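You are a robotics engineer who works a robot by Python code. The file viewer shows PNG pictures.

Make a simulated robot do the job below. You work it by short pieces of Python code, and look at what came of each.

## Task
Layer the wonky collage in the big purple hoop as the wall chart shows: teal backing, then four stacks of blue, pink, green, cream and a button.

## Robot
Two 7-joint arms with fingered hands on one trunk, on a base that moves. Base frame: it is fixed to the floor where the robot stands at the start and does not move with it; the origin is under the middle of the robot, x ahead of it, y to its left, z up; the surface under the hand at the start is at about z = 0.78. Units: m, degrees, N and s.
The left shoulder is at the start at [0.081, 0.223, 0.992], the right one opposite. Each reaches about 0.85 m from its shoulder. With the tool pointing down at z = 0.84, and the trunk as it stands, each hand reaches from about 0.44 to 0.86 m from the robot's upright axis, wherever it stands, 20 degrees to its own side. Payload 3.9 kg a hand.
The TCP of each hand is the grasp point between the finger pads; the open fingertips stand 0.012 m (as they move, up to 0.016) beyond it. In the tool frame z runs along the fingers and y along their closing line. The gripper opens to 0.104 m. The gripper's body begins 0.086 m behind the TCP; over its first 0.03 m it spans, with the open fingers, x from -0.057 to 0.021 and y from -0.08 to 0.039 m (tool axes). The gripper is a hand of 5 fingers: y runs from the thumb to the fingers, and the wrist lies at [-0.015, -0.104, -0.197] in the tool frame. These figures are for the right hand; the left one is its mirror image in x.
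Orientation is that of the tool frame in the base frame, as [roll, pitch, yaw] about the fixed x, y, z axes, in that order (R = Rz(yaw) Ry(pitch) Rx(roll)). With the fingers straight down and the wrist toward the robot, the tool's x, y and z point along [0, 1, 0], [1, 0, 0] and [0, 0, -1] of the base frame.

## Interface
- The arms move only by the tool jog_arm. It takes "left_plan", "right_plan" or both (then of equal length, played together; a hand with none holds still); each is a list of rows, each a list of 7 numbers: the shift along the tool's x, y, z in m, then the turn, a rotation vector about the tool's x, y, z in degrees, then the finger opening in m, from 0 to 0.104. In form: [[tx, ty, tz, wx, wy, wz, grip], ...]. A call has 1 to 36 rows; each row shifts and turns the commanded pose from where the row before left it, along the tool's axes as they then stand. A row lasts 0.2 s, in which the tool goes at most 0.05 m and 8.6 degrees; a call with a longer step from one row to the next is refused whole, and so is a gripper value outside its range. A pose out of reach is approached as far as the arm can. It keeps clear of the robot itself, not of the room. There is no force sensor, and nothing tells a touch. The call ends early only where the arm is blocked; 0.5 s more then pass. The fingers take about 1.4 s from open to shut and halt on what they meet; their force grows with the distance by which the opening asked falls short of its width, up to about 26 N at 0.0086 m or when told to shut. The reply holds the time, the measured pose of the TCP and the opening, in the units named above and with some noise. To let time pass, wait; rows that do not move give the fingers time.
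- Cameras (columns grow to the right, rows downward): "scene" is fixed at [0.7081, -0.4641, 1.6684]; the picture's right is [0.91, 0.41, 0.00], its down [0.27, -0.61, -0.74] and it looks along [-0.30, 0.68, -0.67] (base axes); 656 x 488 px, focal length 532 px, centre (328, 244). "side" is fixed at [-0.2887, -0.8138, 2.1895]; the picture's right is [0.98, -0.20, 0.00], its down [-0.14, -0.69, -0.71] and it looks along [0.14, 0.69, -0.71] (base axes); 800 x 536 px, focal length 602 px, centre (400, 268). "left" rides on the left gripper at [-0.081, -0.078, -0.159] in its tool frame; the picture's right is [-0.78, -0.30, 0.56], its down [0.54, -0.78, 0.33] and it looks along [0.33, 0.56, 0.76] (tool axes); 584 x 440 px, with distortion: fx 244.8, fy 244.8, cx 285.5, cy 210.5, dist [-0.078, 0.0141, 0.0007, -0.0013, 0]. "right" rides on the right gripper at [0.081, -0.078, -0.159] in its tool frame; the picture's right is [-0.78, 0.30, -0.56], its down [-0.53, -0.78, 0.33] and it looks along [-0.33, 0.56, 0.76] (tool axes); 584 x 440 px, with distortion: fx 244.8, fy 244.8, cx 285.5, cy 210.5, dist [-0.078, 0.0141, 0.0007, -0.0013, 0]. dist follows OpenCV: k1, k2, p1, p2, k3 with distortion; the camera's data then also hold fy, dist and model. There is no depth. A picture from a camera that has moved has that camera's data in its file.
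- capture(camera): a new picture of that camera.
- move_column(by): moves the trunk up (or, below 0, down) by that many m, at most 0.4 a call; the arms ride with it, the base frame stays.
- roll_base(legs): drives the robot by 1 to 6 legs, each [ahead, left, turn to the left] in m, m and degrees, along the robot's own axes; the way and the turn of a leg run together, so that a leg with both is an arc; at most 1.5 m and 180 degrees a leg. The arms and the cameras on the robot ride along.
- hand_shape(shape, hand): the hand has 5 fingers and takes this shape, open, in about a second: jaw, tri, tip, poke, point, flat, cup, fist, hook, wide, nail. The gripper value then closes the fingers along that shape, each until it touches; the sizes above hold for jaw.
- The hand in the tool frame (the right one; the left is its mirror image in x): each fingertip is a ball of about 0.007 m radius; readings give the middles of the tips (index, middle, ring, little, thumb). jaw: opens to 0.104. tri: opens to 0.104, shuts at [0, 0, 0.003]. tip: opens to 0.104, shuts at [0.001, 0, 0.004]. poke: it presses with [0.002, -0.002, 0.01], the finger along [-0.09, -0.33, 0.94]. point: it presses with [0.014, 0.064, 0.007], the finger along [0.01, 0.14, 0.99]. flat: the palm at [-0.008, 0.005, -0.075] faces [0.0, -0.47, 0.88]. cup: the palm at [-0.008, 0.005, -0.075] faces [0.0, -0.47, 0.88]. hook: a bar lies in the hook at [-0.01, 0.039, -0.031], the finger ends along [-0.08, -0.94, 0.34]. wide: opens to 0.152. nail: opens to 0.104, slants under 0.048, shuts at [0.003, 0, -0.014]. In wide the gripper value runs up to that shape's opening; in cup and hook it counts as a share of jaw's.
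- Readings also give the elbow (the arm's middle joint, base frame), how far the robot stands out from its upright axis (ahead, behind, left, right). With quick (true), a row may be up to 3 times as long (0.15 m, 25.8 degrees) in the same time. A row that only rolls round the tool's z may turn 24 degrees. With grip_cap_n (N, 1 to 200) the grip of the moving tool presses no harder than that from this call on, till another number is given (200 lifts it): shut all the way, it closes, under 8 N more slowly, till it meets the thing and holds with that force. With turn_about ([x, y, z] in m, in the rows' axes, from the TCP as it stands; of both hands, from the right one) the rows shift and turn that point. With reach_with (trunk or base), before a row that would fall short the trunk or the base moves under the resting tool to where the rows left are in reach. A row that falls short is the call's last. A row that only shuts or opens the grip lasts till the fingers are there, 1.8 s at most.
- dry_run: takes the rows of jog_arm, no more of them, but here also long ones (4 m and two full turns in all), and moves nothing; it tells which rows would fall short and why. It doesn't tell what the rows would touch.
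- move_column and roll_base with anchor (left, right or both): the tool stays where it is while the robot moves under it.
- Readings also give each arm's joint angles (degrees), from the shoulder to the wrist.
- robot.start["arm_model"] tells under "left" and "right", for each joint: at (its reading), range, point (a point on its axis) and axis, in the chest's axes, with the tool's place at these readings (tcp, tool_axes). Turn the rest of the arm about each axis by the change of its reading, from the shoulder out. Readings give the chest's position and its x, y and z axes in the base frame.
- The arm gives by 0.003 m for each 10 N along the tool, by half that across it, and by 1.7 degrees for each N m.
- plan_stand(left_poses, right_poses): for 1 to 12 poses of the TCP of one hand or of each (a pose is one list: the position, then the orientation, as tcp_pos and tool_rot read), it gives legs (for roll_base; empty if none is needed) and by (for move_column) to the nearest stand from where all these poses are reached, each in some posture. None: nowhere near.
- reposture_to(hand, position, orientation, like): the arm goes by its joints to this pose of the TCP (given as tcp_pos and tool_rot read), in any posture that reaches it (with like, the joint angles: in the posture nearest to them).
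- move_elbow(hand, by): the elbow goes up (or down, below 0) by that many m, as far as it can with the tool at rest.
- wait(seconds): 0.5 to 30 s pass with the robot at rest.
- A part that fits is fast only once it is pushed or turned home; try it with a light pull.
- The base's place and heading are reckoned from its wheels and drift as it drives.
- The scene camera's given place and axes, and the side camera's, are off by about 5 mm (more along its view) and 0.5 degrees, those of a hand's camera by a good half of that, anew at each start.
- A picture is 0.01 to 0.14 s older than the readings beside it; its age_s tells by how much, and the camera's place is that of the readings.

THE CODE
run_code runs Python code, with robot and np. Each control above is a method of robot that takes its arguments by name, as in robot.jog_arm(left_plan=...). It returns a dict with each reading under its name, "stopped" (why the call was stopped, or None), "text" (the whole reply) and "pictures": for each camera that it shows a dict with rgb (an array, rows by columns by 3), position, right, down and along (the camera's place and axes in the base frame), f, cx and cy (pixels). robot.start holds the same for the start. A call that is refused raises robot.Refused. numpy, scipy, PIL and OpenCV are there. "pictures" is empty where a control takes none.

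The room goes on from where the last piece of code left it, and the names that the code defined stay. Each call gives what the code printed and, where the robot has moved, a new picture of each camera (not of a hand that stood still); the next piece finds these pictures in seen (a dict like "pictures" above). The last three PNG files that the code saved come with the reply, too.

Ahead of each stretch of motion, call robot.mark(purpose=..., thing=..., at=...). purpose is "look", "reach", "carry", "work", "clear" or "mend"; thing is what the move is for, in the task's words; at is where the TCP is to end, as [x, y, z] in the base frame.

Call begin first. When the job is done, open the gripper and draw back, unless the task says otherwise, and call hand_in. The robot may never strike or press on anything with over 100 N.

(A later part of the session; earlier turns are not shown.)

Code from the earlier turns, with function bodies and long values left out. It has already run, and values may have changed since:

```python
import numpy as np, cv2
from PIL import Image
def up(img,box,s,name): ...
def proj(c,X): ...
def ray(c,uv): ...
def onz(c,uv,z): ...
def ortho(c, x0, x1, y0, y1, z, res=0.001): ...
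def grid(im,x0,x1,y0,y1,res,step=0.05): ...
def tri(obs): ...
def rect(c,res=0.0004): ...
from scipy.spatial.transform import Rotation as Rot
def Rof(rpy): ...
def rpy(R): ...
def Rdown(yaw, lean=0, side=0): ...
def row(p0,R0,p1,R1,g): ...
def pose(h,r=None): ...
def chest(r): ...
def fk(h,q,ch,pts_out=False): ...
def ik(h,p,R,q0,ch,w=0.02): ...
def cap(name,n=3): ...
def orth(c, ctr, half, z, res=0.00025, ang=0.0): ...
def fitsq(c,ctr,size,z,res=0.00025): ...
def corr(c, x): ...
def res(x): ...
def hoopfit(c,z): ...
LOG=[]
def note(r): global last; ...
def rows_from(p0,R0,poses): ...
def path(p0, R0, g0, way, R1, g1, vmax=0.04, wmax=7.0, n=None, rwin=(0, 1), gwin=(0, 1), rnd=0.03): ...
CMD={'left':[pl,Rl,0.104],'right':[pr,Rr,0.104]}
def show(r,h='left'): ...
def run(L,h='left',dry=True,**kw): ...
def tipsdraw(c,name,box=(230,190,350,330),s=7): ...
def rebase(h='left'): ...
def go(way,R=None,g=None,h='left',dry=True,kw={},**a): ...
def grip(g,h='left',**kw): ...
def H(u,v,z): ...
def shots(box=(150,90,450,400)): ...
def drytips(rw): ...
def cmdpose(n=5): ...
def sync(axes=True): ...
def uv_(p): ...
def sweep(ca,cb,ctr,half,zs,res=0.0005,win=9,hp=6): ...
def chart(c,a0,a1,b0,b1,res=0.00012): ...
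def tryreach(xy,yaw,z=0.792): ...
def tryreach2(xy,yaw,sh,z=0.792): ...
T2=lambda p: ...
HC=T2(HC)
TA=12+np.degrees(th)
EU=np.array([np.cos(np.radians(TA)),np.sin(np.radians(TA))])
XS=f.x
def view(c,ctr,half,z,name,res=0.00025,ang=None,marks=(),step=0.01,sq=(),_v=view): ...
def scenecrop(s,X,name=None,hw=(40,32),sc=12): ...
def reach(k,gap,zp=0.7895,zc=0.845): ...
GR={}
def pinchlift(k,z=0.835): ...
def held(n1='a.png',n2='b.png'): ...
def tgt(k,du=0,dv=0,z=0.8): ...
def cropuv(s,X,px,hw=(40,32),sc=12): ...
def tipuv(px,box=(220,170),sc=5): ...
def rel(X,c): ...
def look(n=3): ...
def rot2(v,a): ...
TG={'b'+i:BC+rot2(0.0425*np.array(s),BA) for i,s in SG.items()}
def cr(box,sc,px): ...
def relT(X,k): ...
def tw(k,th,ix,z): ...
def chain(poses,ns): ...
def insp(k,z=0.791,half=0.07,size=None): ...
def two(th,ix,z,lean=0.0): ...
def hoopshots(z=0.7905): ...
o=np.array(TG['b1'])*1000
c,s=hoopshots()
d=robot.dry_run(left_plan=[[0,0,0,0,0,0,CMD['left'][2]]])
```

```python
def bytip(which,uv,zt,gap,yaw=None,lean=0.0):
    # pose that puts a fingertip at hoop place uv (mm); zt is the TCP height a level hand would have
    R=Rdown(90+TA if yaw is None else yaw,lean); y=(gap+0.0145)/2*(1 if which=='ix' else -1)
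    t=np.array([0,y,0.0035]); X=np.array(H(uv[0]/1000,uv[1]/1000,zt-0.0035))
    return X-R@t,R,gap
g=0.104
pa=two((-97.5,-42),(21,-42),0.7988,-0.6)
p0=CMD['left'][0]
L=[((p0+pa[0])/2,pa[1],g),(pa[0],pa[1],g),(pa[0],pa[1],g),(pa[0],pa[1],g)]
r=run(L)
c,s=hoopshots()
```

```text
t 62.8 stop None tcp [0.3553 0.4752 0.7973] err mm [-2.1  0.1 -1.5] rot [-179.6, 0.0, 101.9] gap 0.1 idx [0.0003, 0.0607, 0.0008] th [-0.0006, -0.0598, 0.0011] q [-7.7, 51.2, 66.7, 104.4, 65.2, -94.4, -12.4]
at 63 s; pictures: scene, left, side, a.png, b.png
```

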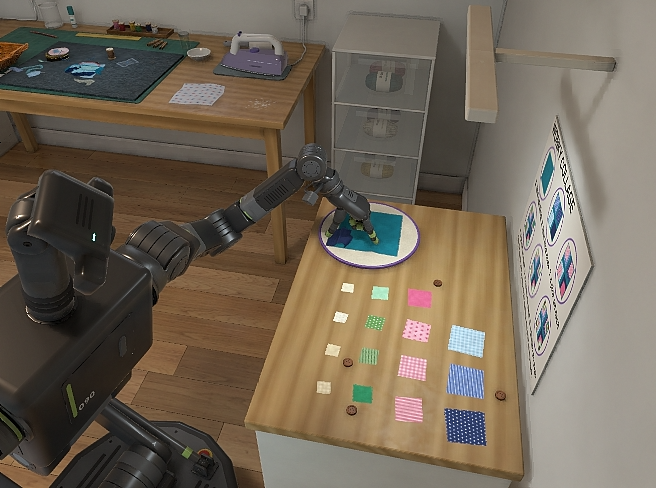

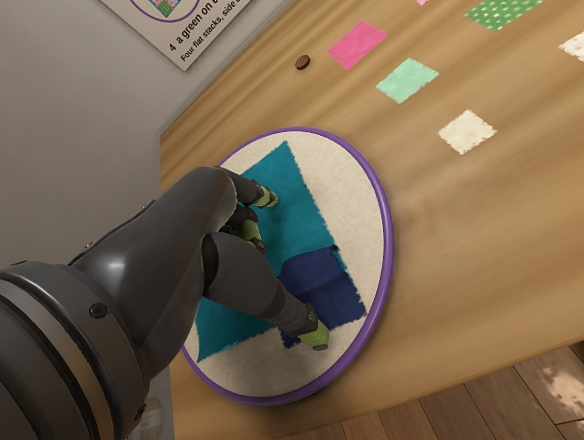

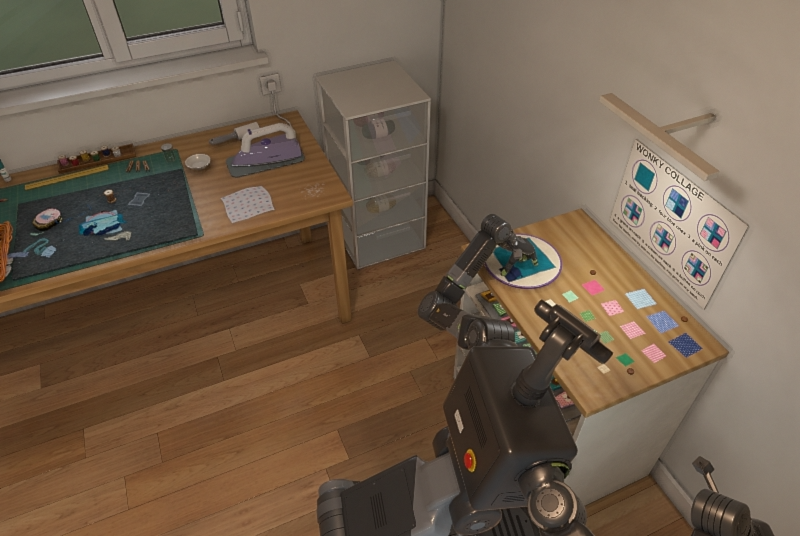

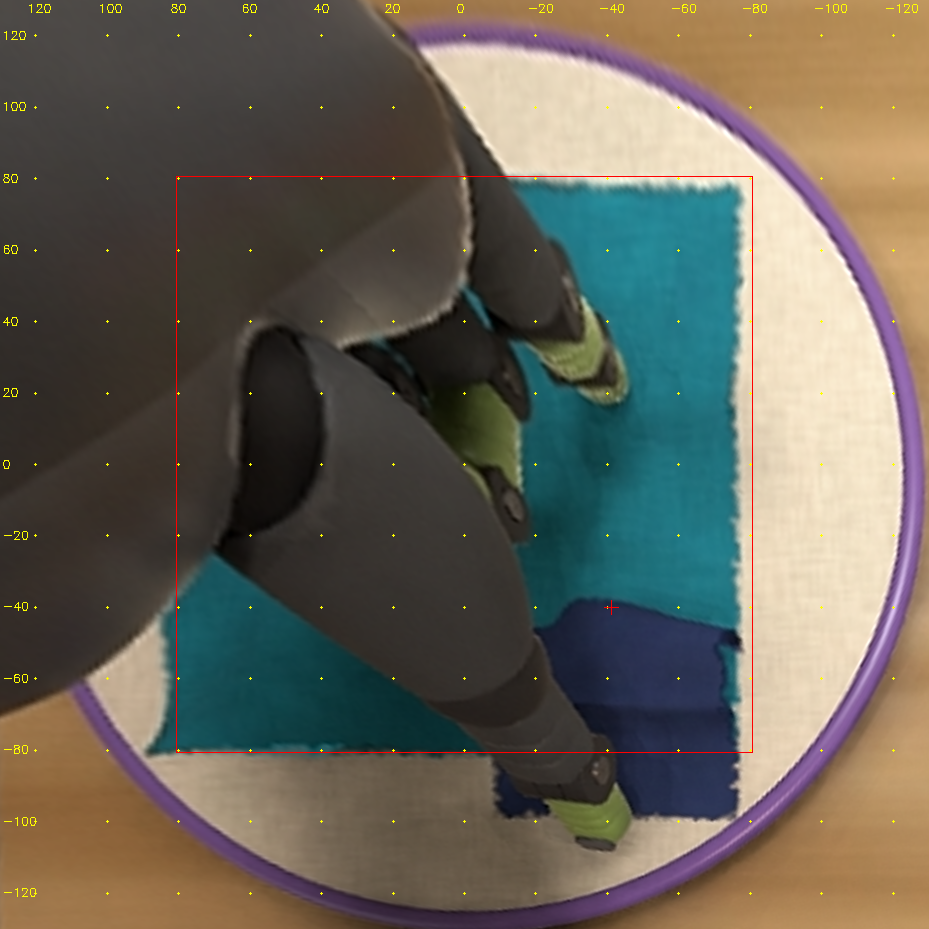

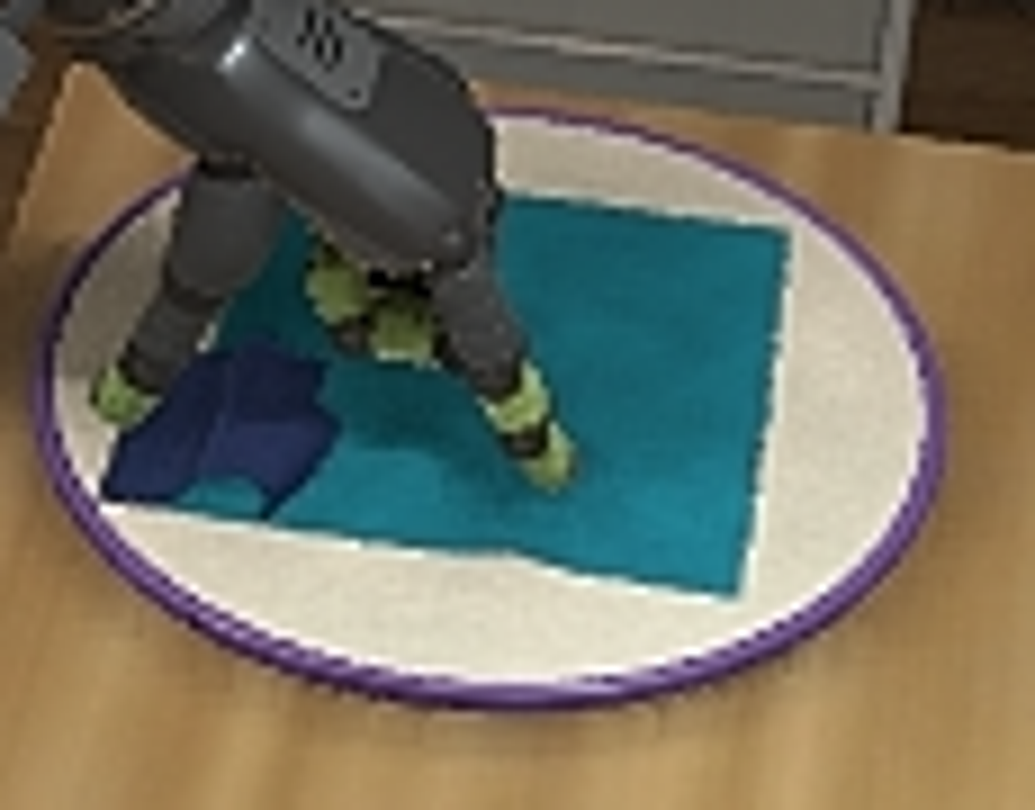

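```python
p0,R0,g0=CMD['left']
g=0.008
A=bytip('th',(-93,-42),0.822,g,lean=12)
L=[(p0+[0,0,0.008],R0,g0),(p0+[0,0,0.022],R0,g0)]
rv=Rot.from_matrix(R0.T@A[1]).as_rotvec(); q=L[-1][0]
L+=[(q+(A[0]-q)*t,R0@Rot.from_rotvec(rv*t).as_matrix(),g) for t in (0.12,0.3,0.5,0.7,0.88,1,1)]
r=run(L)
c,s=hoopshots(); up(c['rgb'],(250,200,400,350),6,'c.png')
```

```text
t 65.2 stop None tcp [0.3154 0.4657 0.8242] err mm [ 1.6 -0.4 -0.1] rot [167.9, -0.1, 101.9] gap 0.0127 idx [-0.0007, 0.007, 0.003] th [-0.0016, -0.0143, 0.0026] q [-7.9, 40.6, 80.3, 113.3, 69.5, -94.4, -18.8]
at 65 s; pictures: scene, left, side, a.png, b.png, c.png
```

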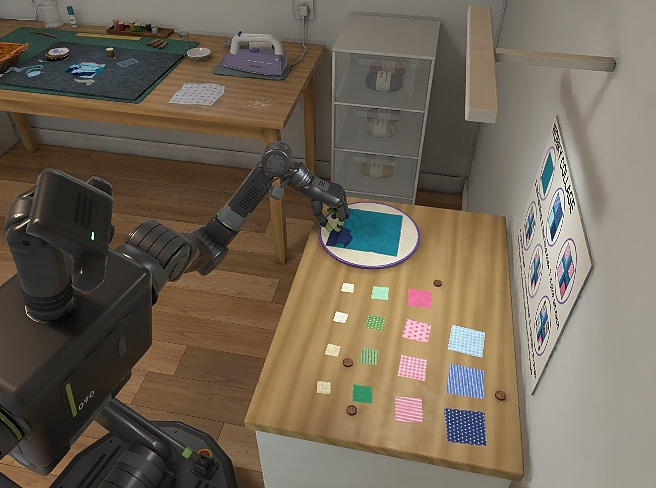

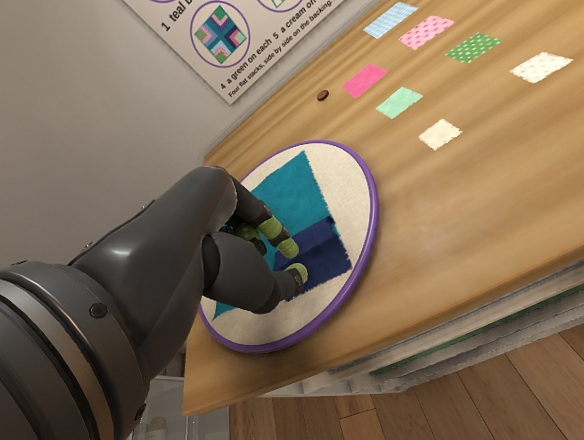

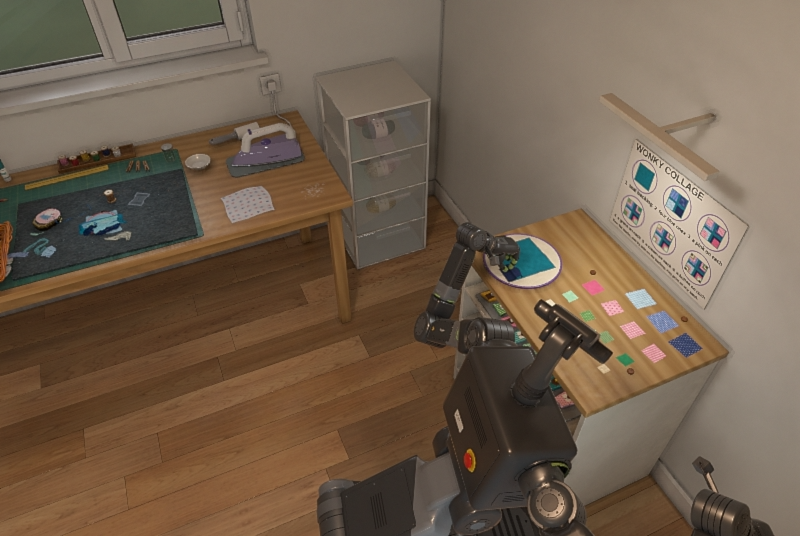

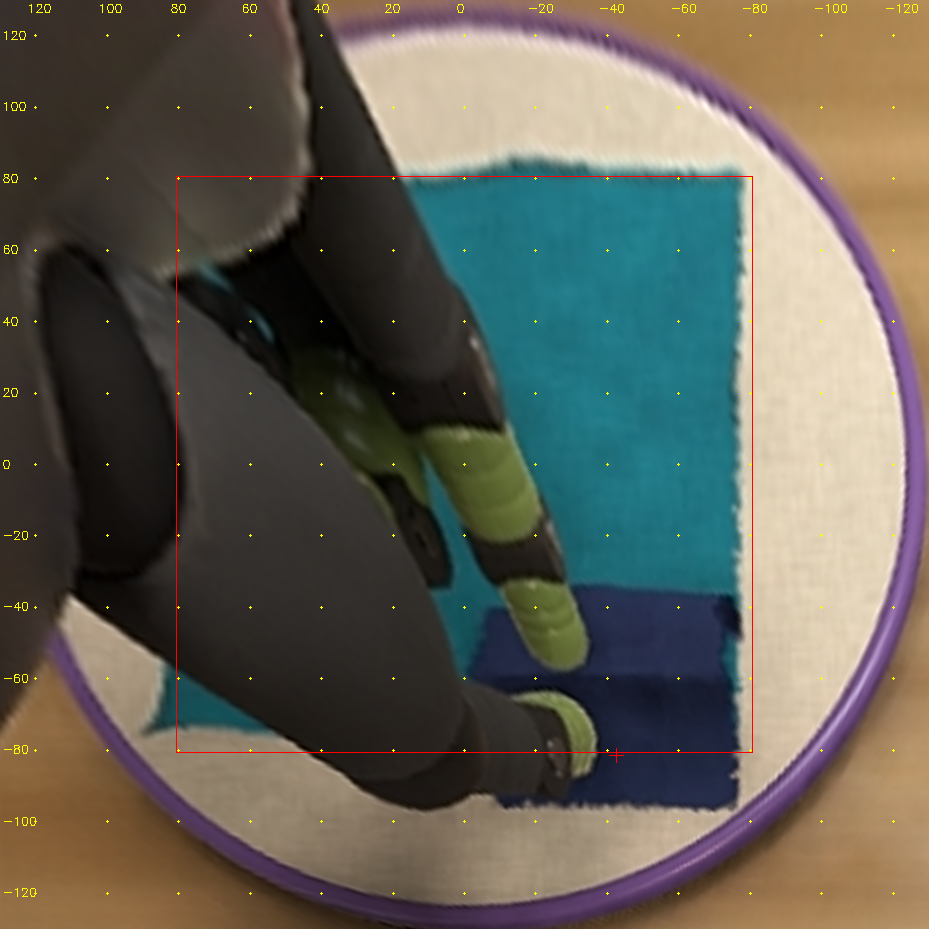

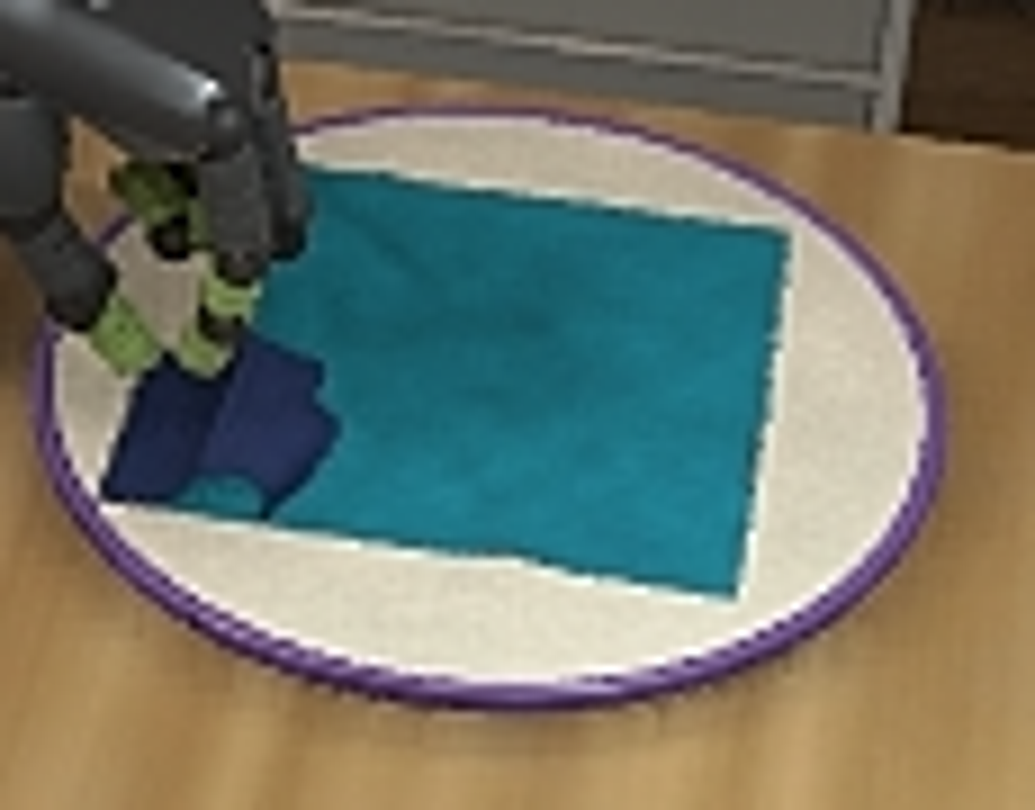

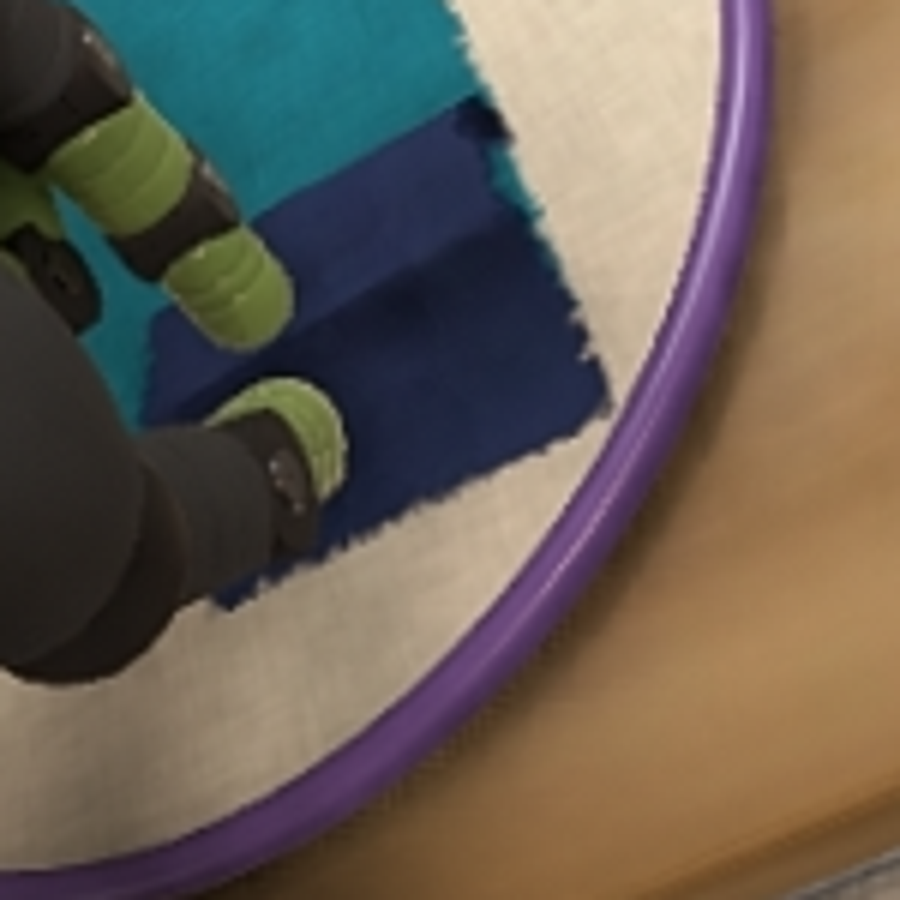

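```python
r=run(chain([bytip('th',(-91,-42),0.806,g,lean=12),bytip('th',(-91,-42),0.7988,g,lean=12),bytip('th',(-106,-41),0.7988,g,lean=12)],[2,2,4]))
c,s=hoopshots(); up(c['rgb'],(250,200,400,350),6,'c.png')
```

```text
t 67.3 stop None tcp [0.3023 0.4635 0.8038] err mm [ 1.4 -0.9  2.7] rot [167.8, -0.2, 101.9] gap 0.0074 idx [-0.0012, 0.0107, 0.0043] th [0.0002, -0.011, 0.0019] q [-9.0, 36.6, 81.1, 114.2, 69.5, -93.3, -21.9]
at 67 s; pictures: scene, left, side, a.png, b.png, c.png
```

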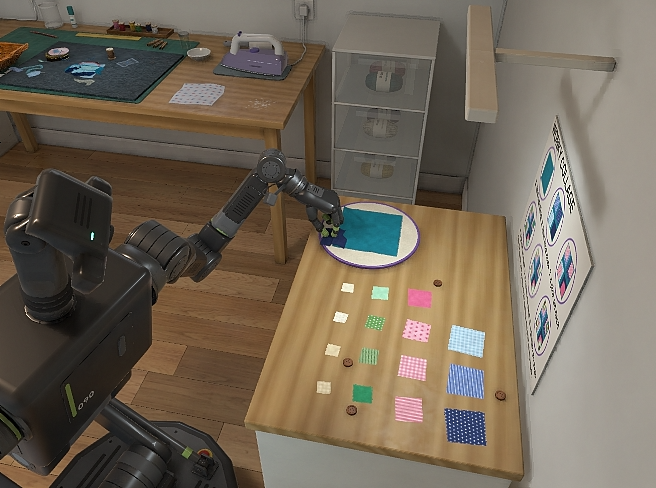

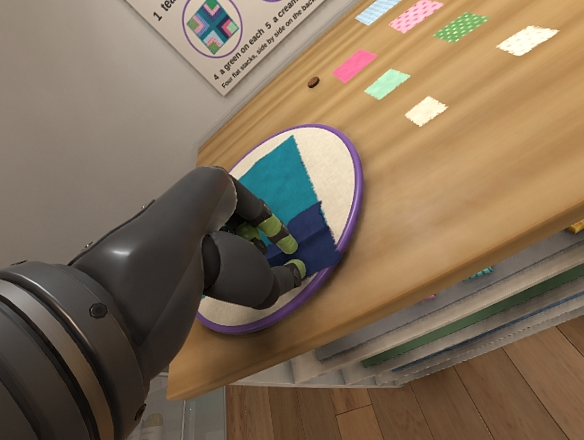

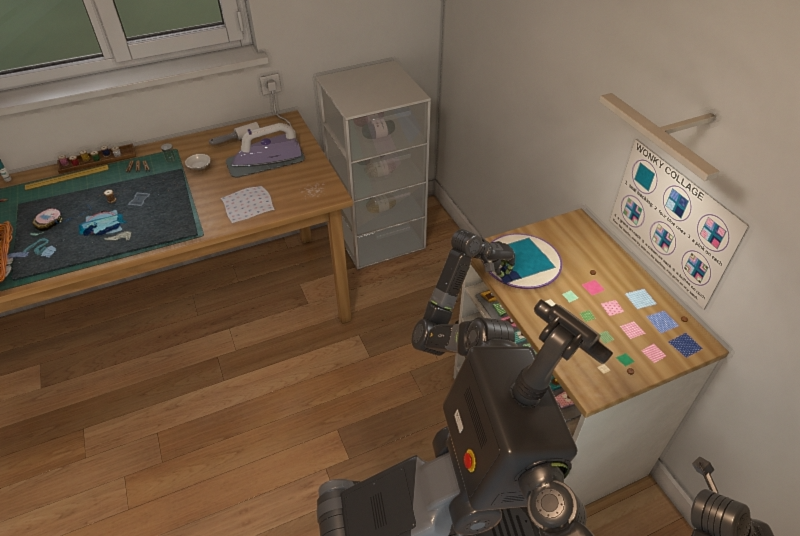

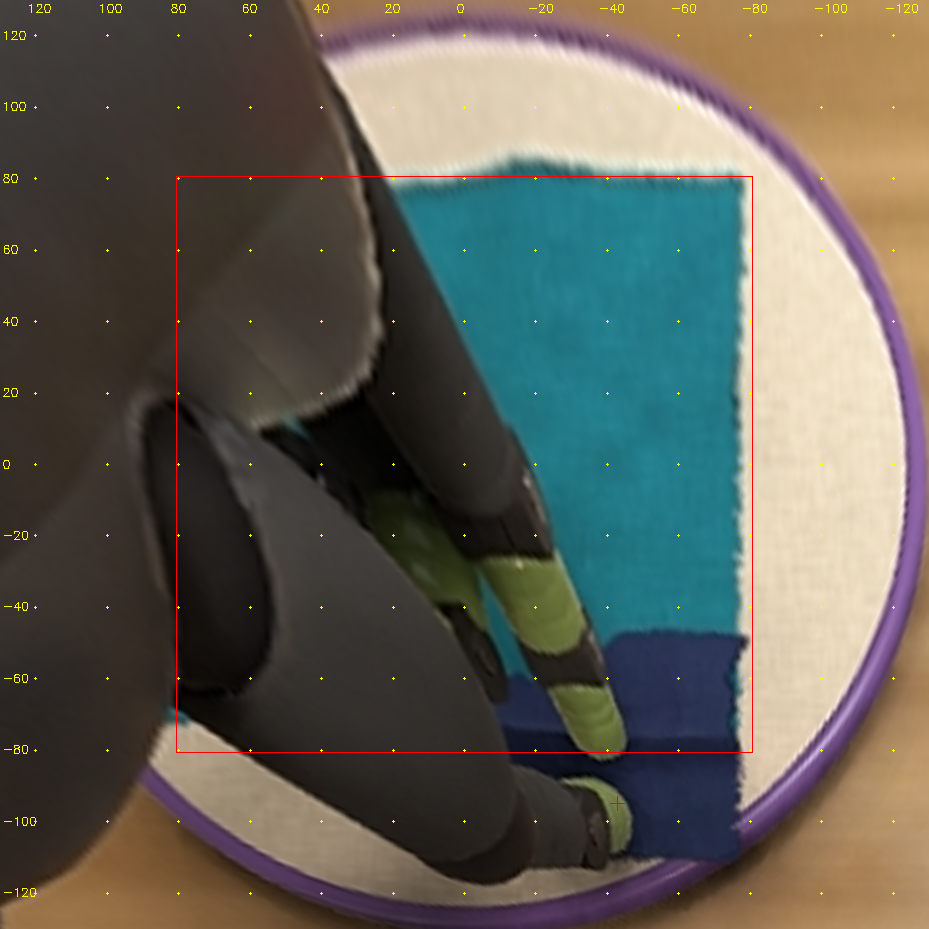

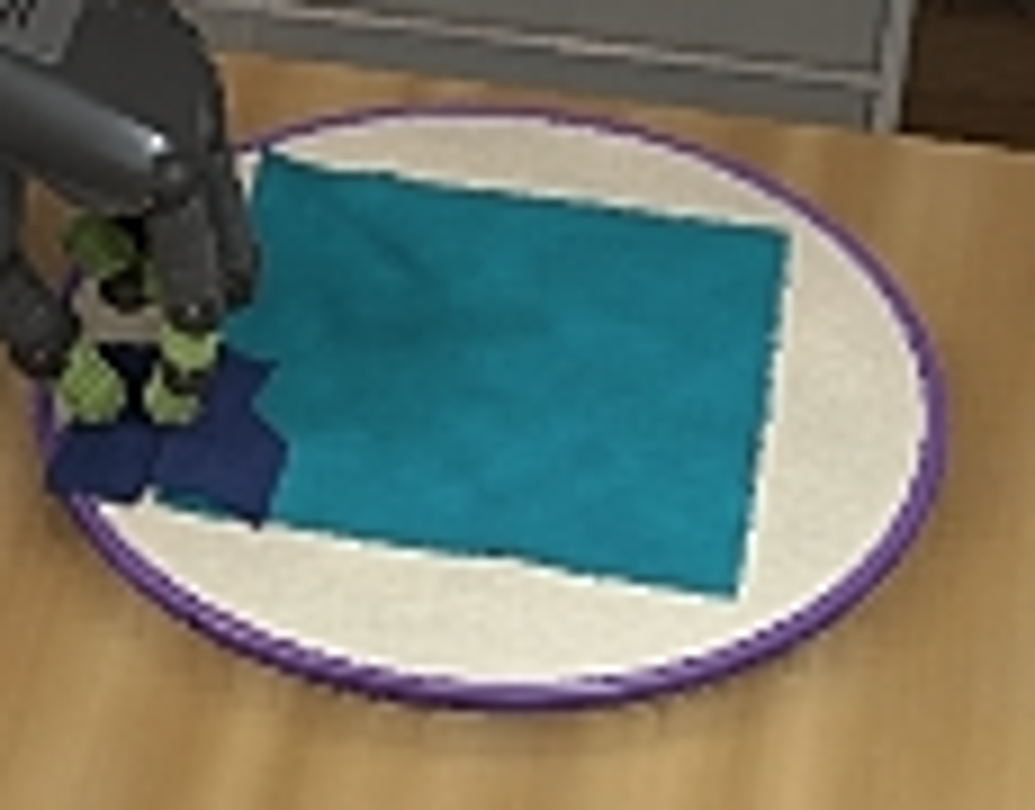

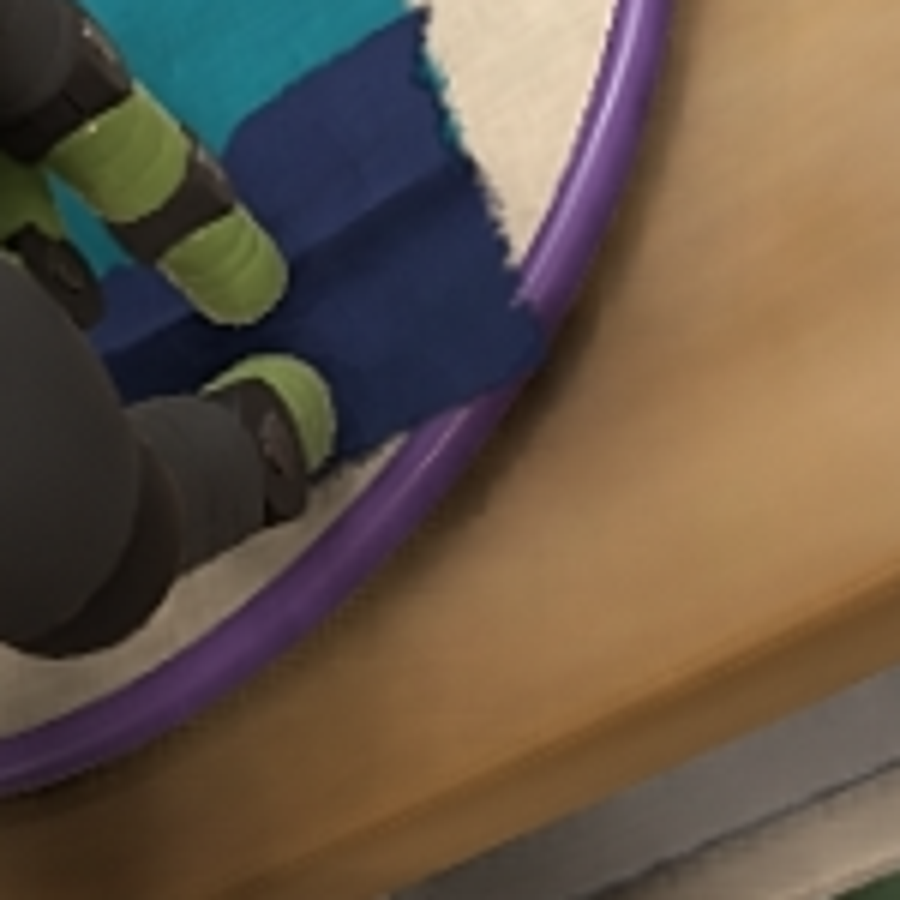

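```python
r=run(chain([bytip('th',(-107,-42),0.807,g,lean=9),bytip('th',(-112,-43),0.808,g,lean=2),bytip('th',(-112,-43),0.7985,g,lean=0)],[1,2,3]))
c=look(); up(c['rgb'],(250,200,400,350),6,'c.png'); GR['b1']=c['tcp'].copy()
p,R,_=CMD['left']
run([(p,R,0.0),(p,R,0.0)],dry=False)
robot.mark(purpose='carry',thing='blue patch',at=[float(v) for v in tgt('b1',-0.024,0,0.802)])
r=go([p+[0,0,0.02],np.r_[p[:2]+0.035*EU,0.862]],n=7)
c,s=held()
```

```text
t 69.1 stop None tcp [0.2968 0.4616 0.8011] err mm [0.4 0.2 2.6] rot [179.8, -0.2, 101.9] gap 0.0095 idx [-0.0011, 0.0111, 0.0038] th [0.001, -0.0119, 0.0039] q [-12.6, 43.8, 77.7, 112.0, 67.8, -99.8, -15.7]
t 70.3 stop None tcp [0.2973 0.4612 0.7997] err mm [ 0.9 -0.2  1.2] rot [179.9, -0.1, 101.8] gap 0.0056 idx [-0.0024, 0.0038, 0.0019] th [0.0029, -0.0039, 0.0007] q [-12.6, 43.7, 77.5, 111.9, 67.7, -99.7, -15.8]
t 72.3 stop None tcp [0.331  0.4694 0.8621] err mm [0.3 0.9 0.1] rot [-180.0, -0.1, 101.8] gap 0.0 idx [-0.0045, -0.0102, -0.0012] th [0.007, 0.0051, -0.0013] q [-14.6, 56.4, 78.2, 106.7, 72.5, -100.2, -8.3]
at 72 s; pictures: scene, left, side, c.png, a.png, b.png
```

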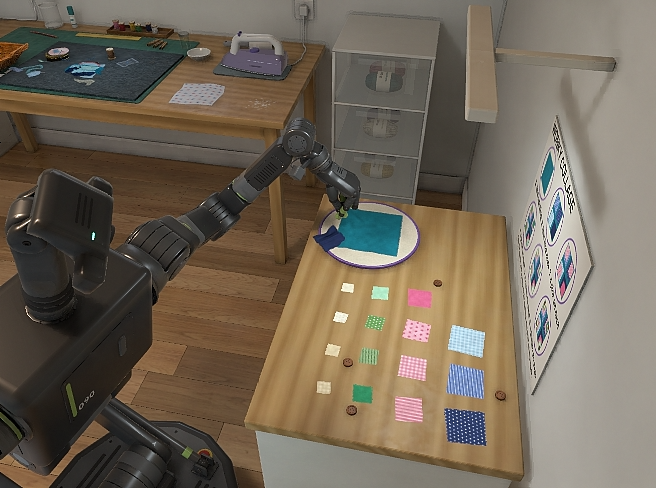

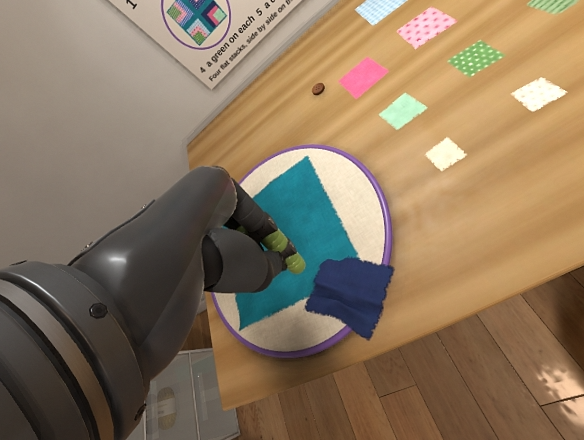

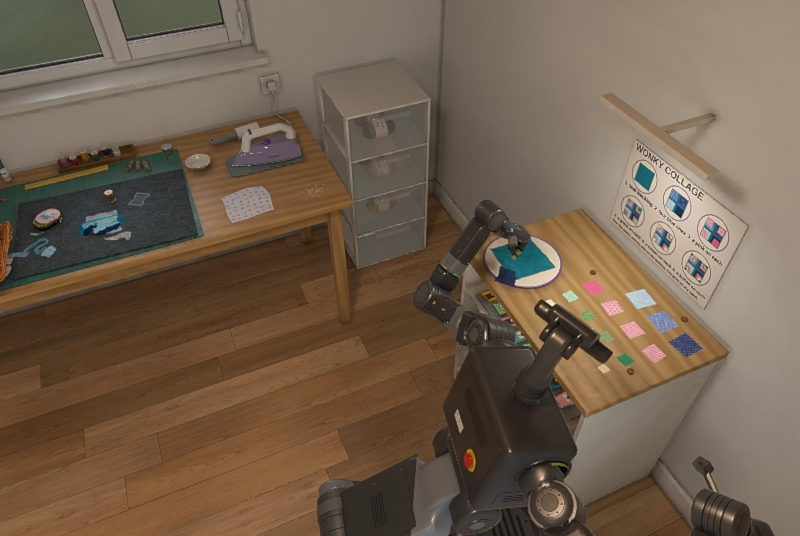

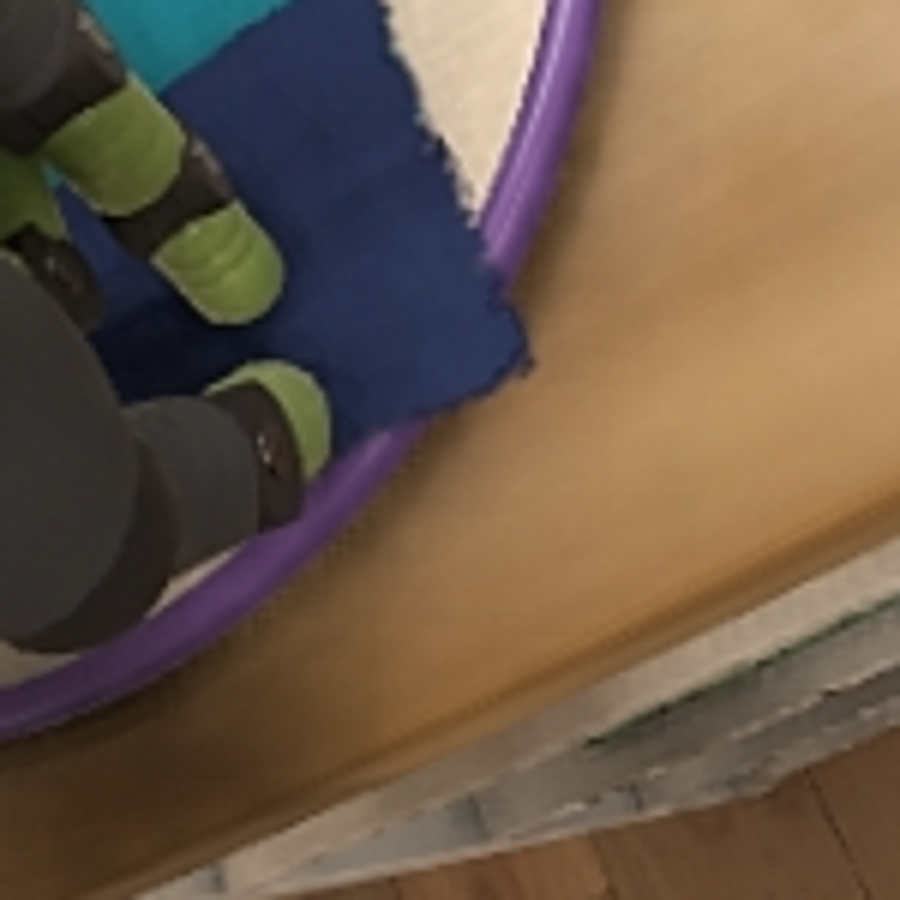

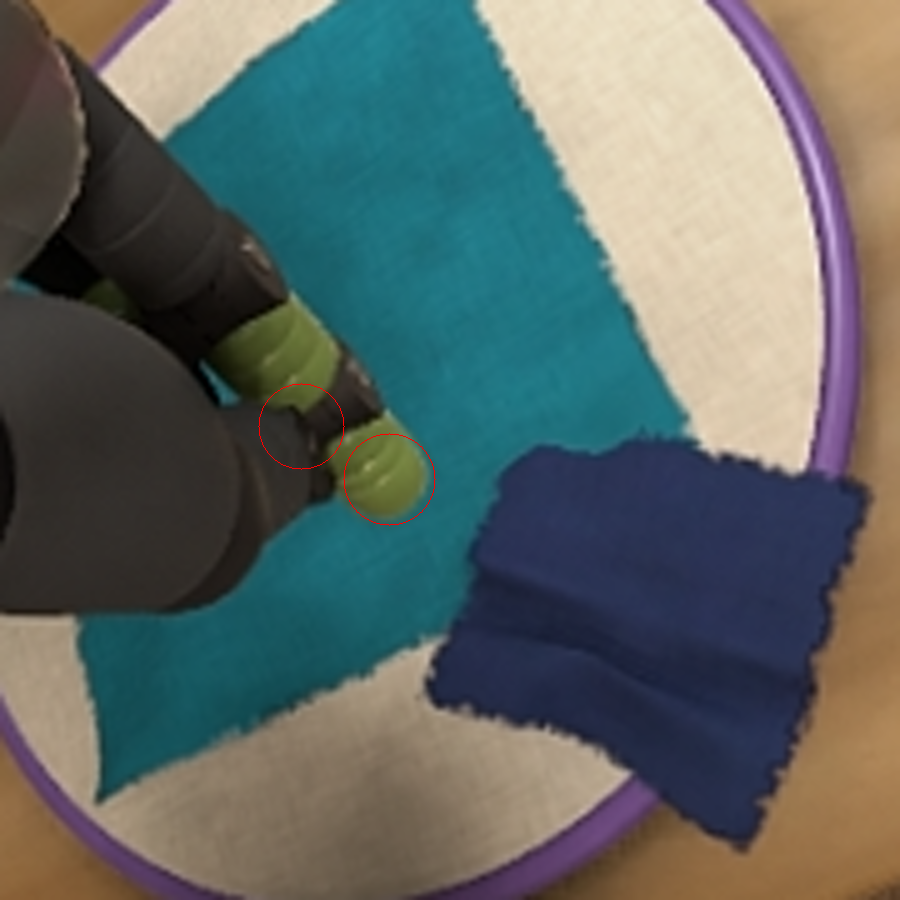

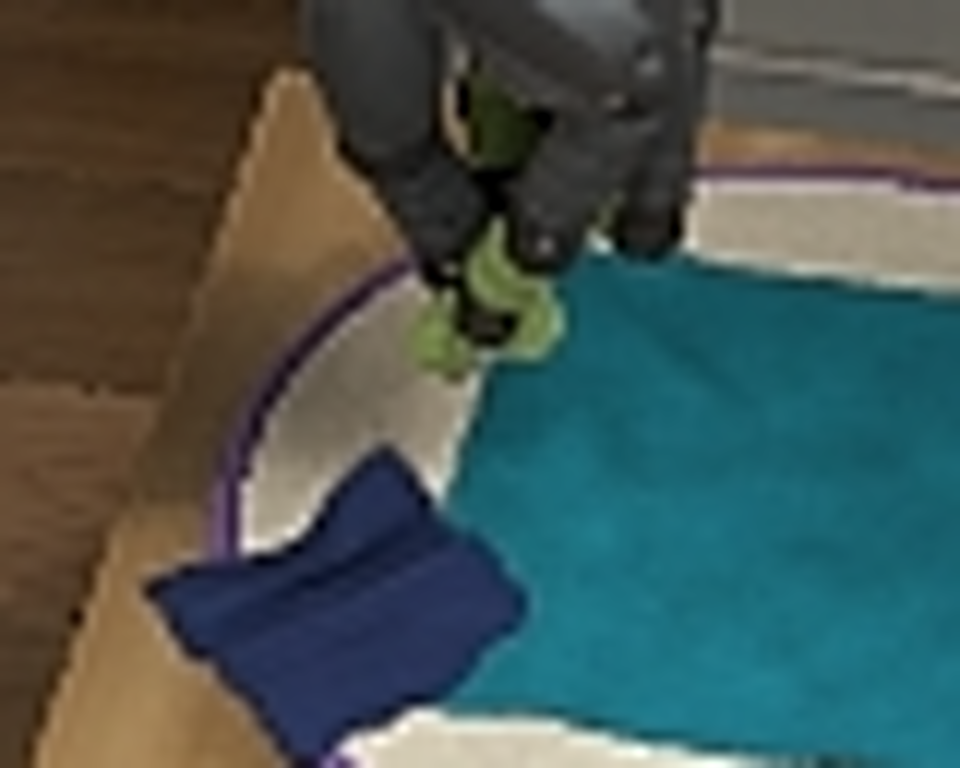

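```python
robot.mark(purpose='mend',thing='blue patch',at=H(-0.11,-0.05,0.802))
r=note(robot.hand_shape(shape='tri',hand='left')); CMD['left'][2]=0.104
print(r['left_fingertips'],r['left_finger_gap'],r['left_shape'])
c=look(); s=cap('scene',5)
cc=H(-0.09,-0.06,0)
view(c,cc,0.07,0.7905,'a.png',res=0.00017,marks=[c['tcp']]); view(corr(s,XS),cc,0.07,0.7905,'b.png',res=0.00017)
print(uv_(c['position']),c['position'][2]-0.7905)
up(c['rgb'],(290,235,410,355),8,'c.png')
```

```text
[[-0.0072, 0.0523, 0.0053], [0.009, 0.0531, 0.004], [0.0251, -0.0061, -0.0563], [0.0369, -0.0083, -0.0624], [0.0018, -0.0527, 0.0032]] 0.0949 tri
[-142.3 -122.8] 0.2306542176238442
at 73 s; pictures: scene, left, side, a.png, b.png, c.png
```

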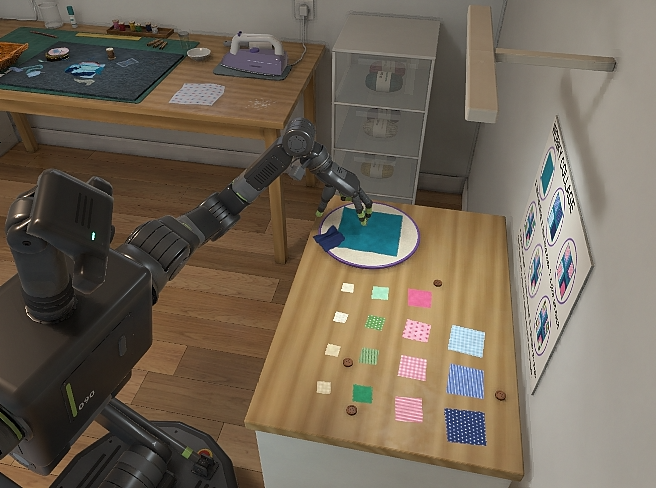

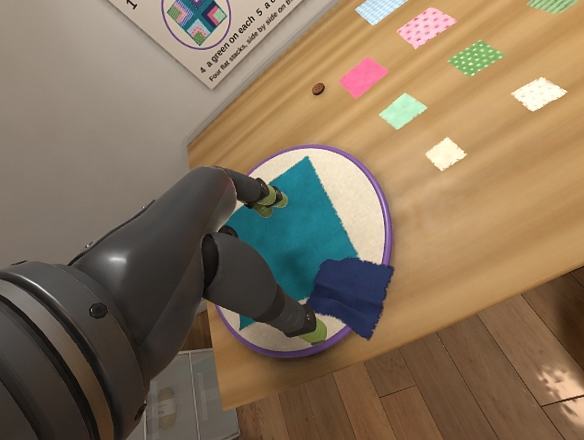

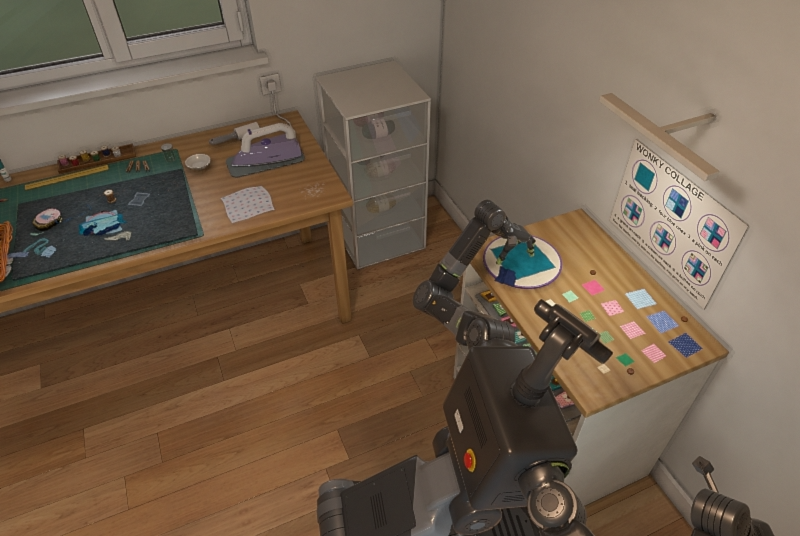

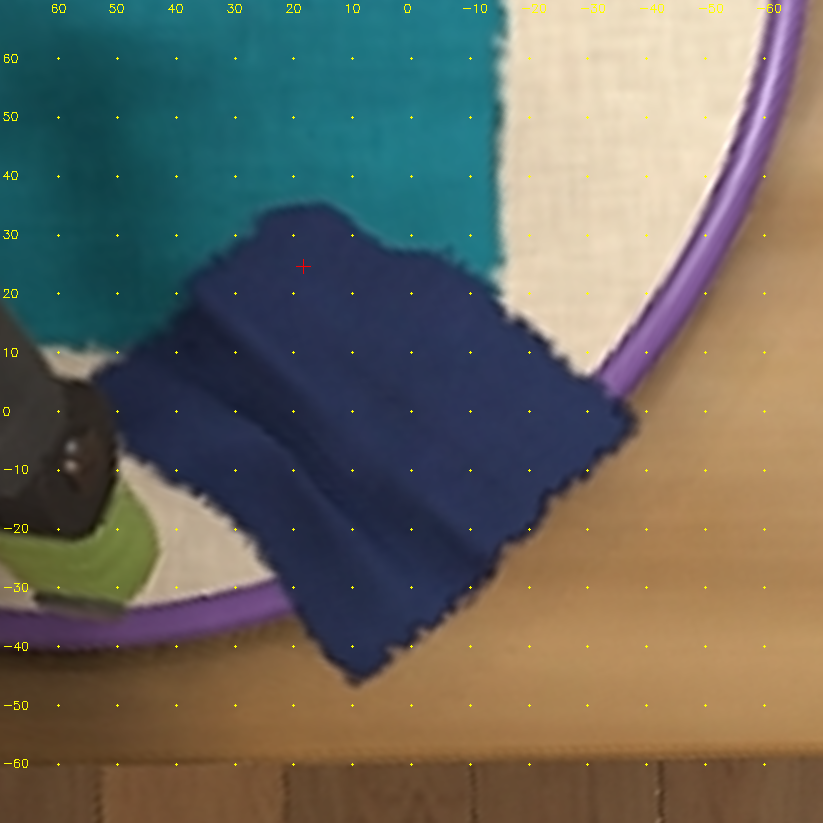

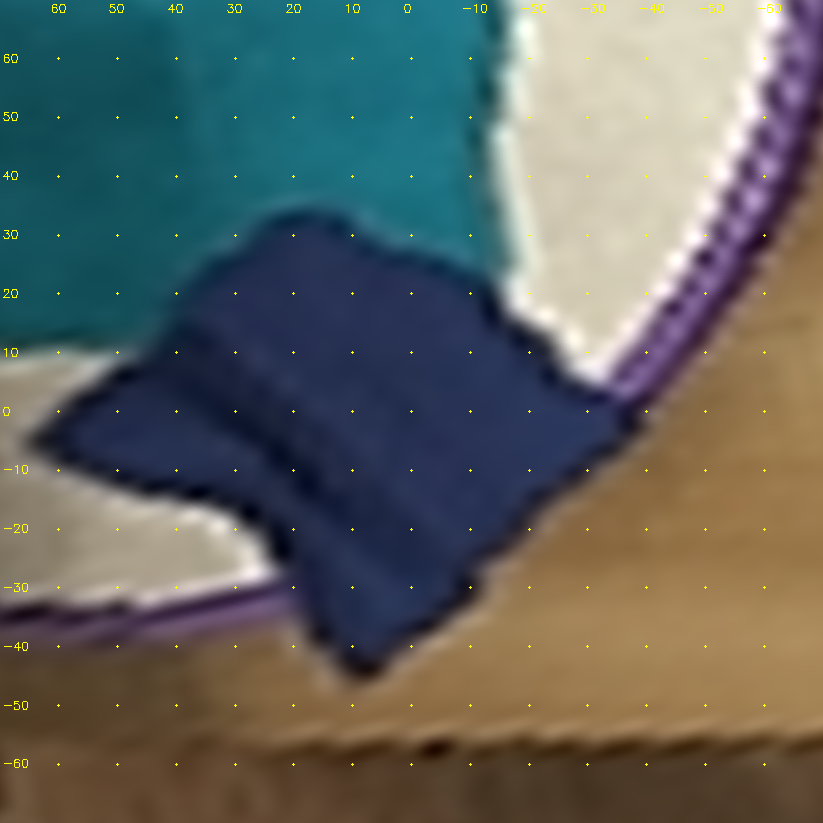

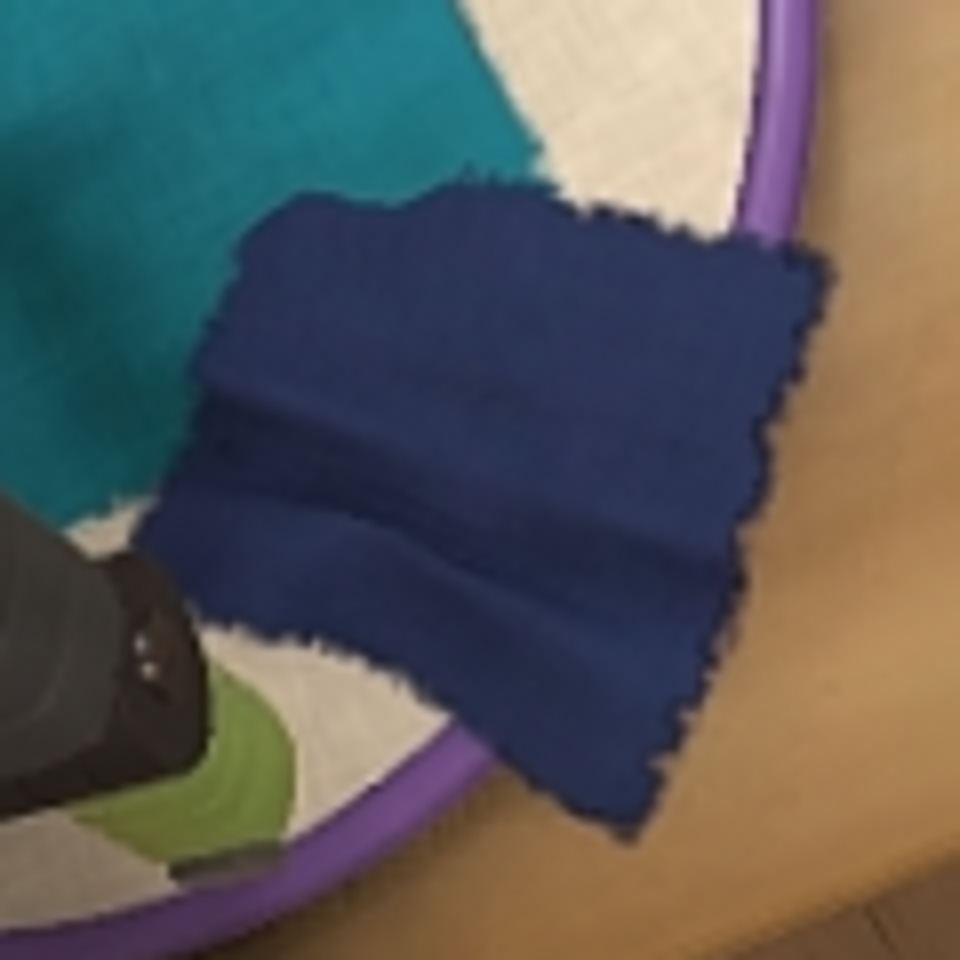

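```python
def show(r,h='left'):
    p,R=pose(h,r); pc,Rc,g=CMD[h]; T=(np.array(r[h+'_fingertips'])*1000).round(1).tolist()
    print('t',r['time'],'stop',r['stopped'],'tcp',p,'err',((p-pc)*1000).round(1),'rot',r[h+'_tool_rot'],'gap',r[h+'_finger_gap'],'ix',T[0],'mid',T[1],'th',T[4])
def tipsdraw(c,name,box=(230,190,350,330),s=7):
    x0,y0,x1,y1=box
    Image.fromarray(cv2.resize(c['rgb'][y0:y1,x0:x1],None,fx=s,fy=s,interpolation=cv2.INTER_CUBIC)).save(name)
sync()
dirv=rot2((1,0),-42); m=np.array([-111,-31])+11.5*dirv
P1=np.array(H(m[0]/1000,m[1]/1000,0.812)); R1=Rdown(90+TA-42); g=0.010
L=path(*CMD['left'],[P1+[0,0,0.025],P1],R1,g,n=11,rwin=(0,0.85)); L=[(p,R,g) for p,R,_ in L]
r=run(L)
c=look(); view(c,cc,0.07,0.7905,'a.png',res=0.00017,marks=[c['tcp']]+[c['tcp']+c['R']@c['tips'][i] for i in (0,1,4)]);
```

```text
sync: cmd-mine mm [ 0.8 -0.8  0.8] meas-cmd [-0.6  1.6 -0.8] rpy [-179.99   -0.    101.75]
t 76.0 stop None tcp [0.2931 0.4674 0.8121] err [-0.7  2.1  0.1] rot [179.9, -0.1, 59.7] gap 0.0116 ix [-7.4, 11.6, 4.4] mid [8.6, 12.4, 3.4] th [-0.3, -12.6, 3.7]
at 76 s; pictures: scene, left, side, a.png
```

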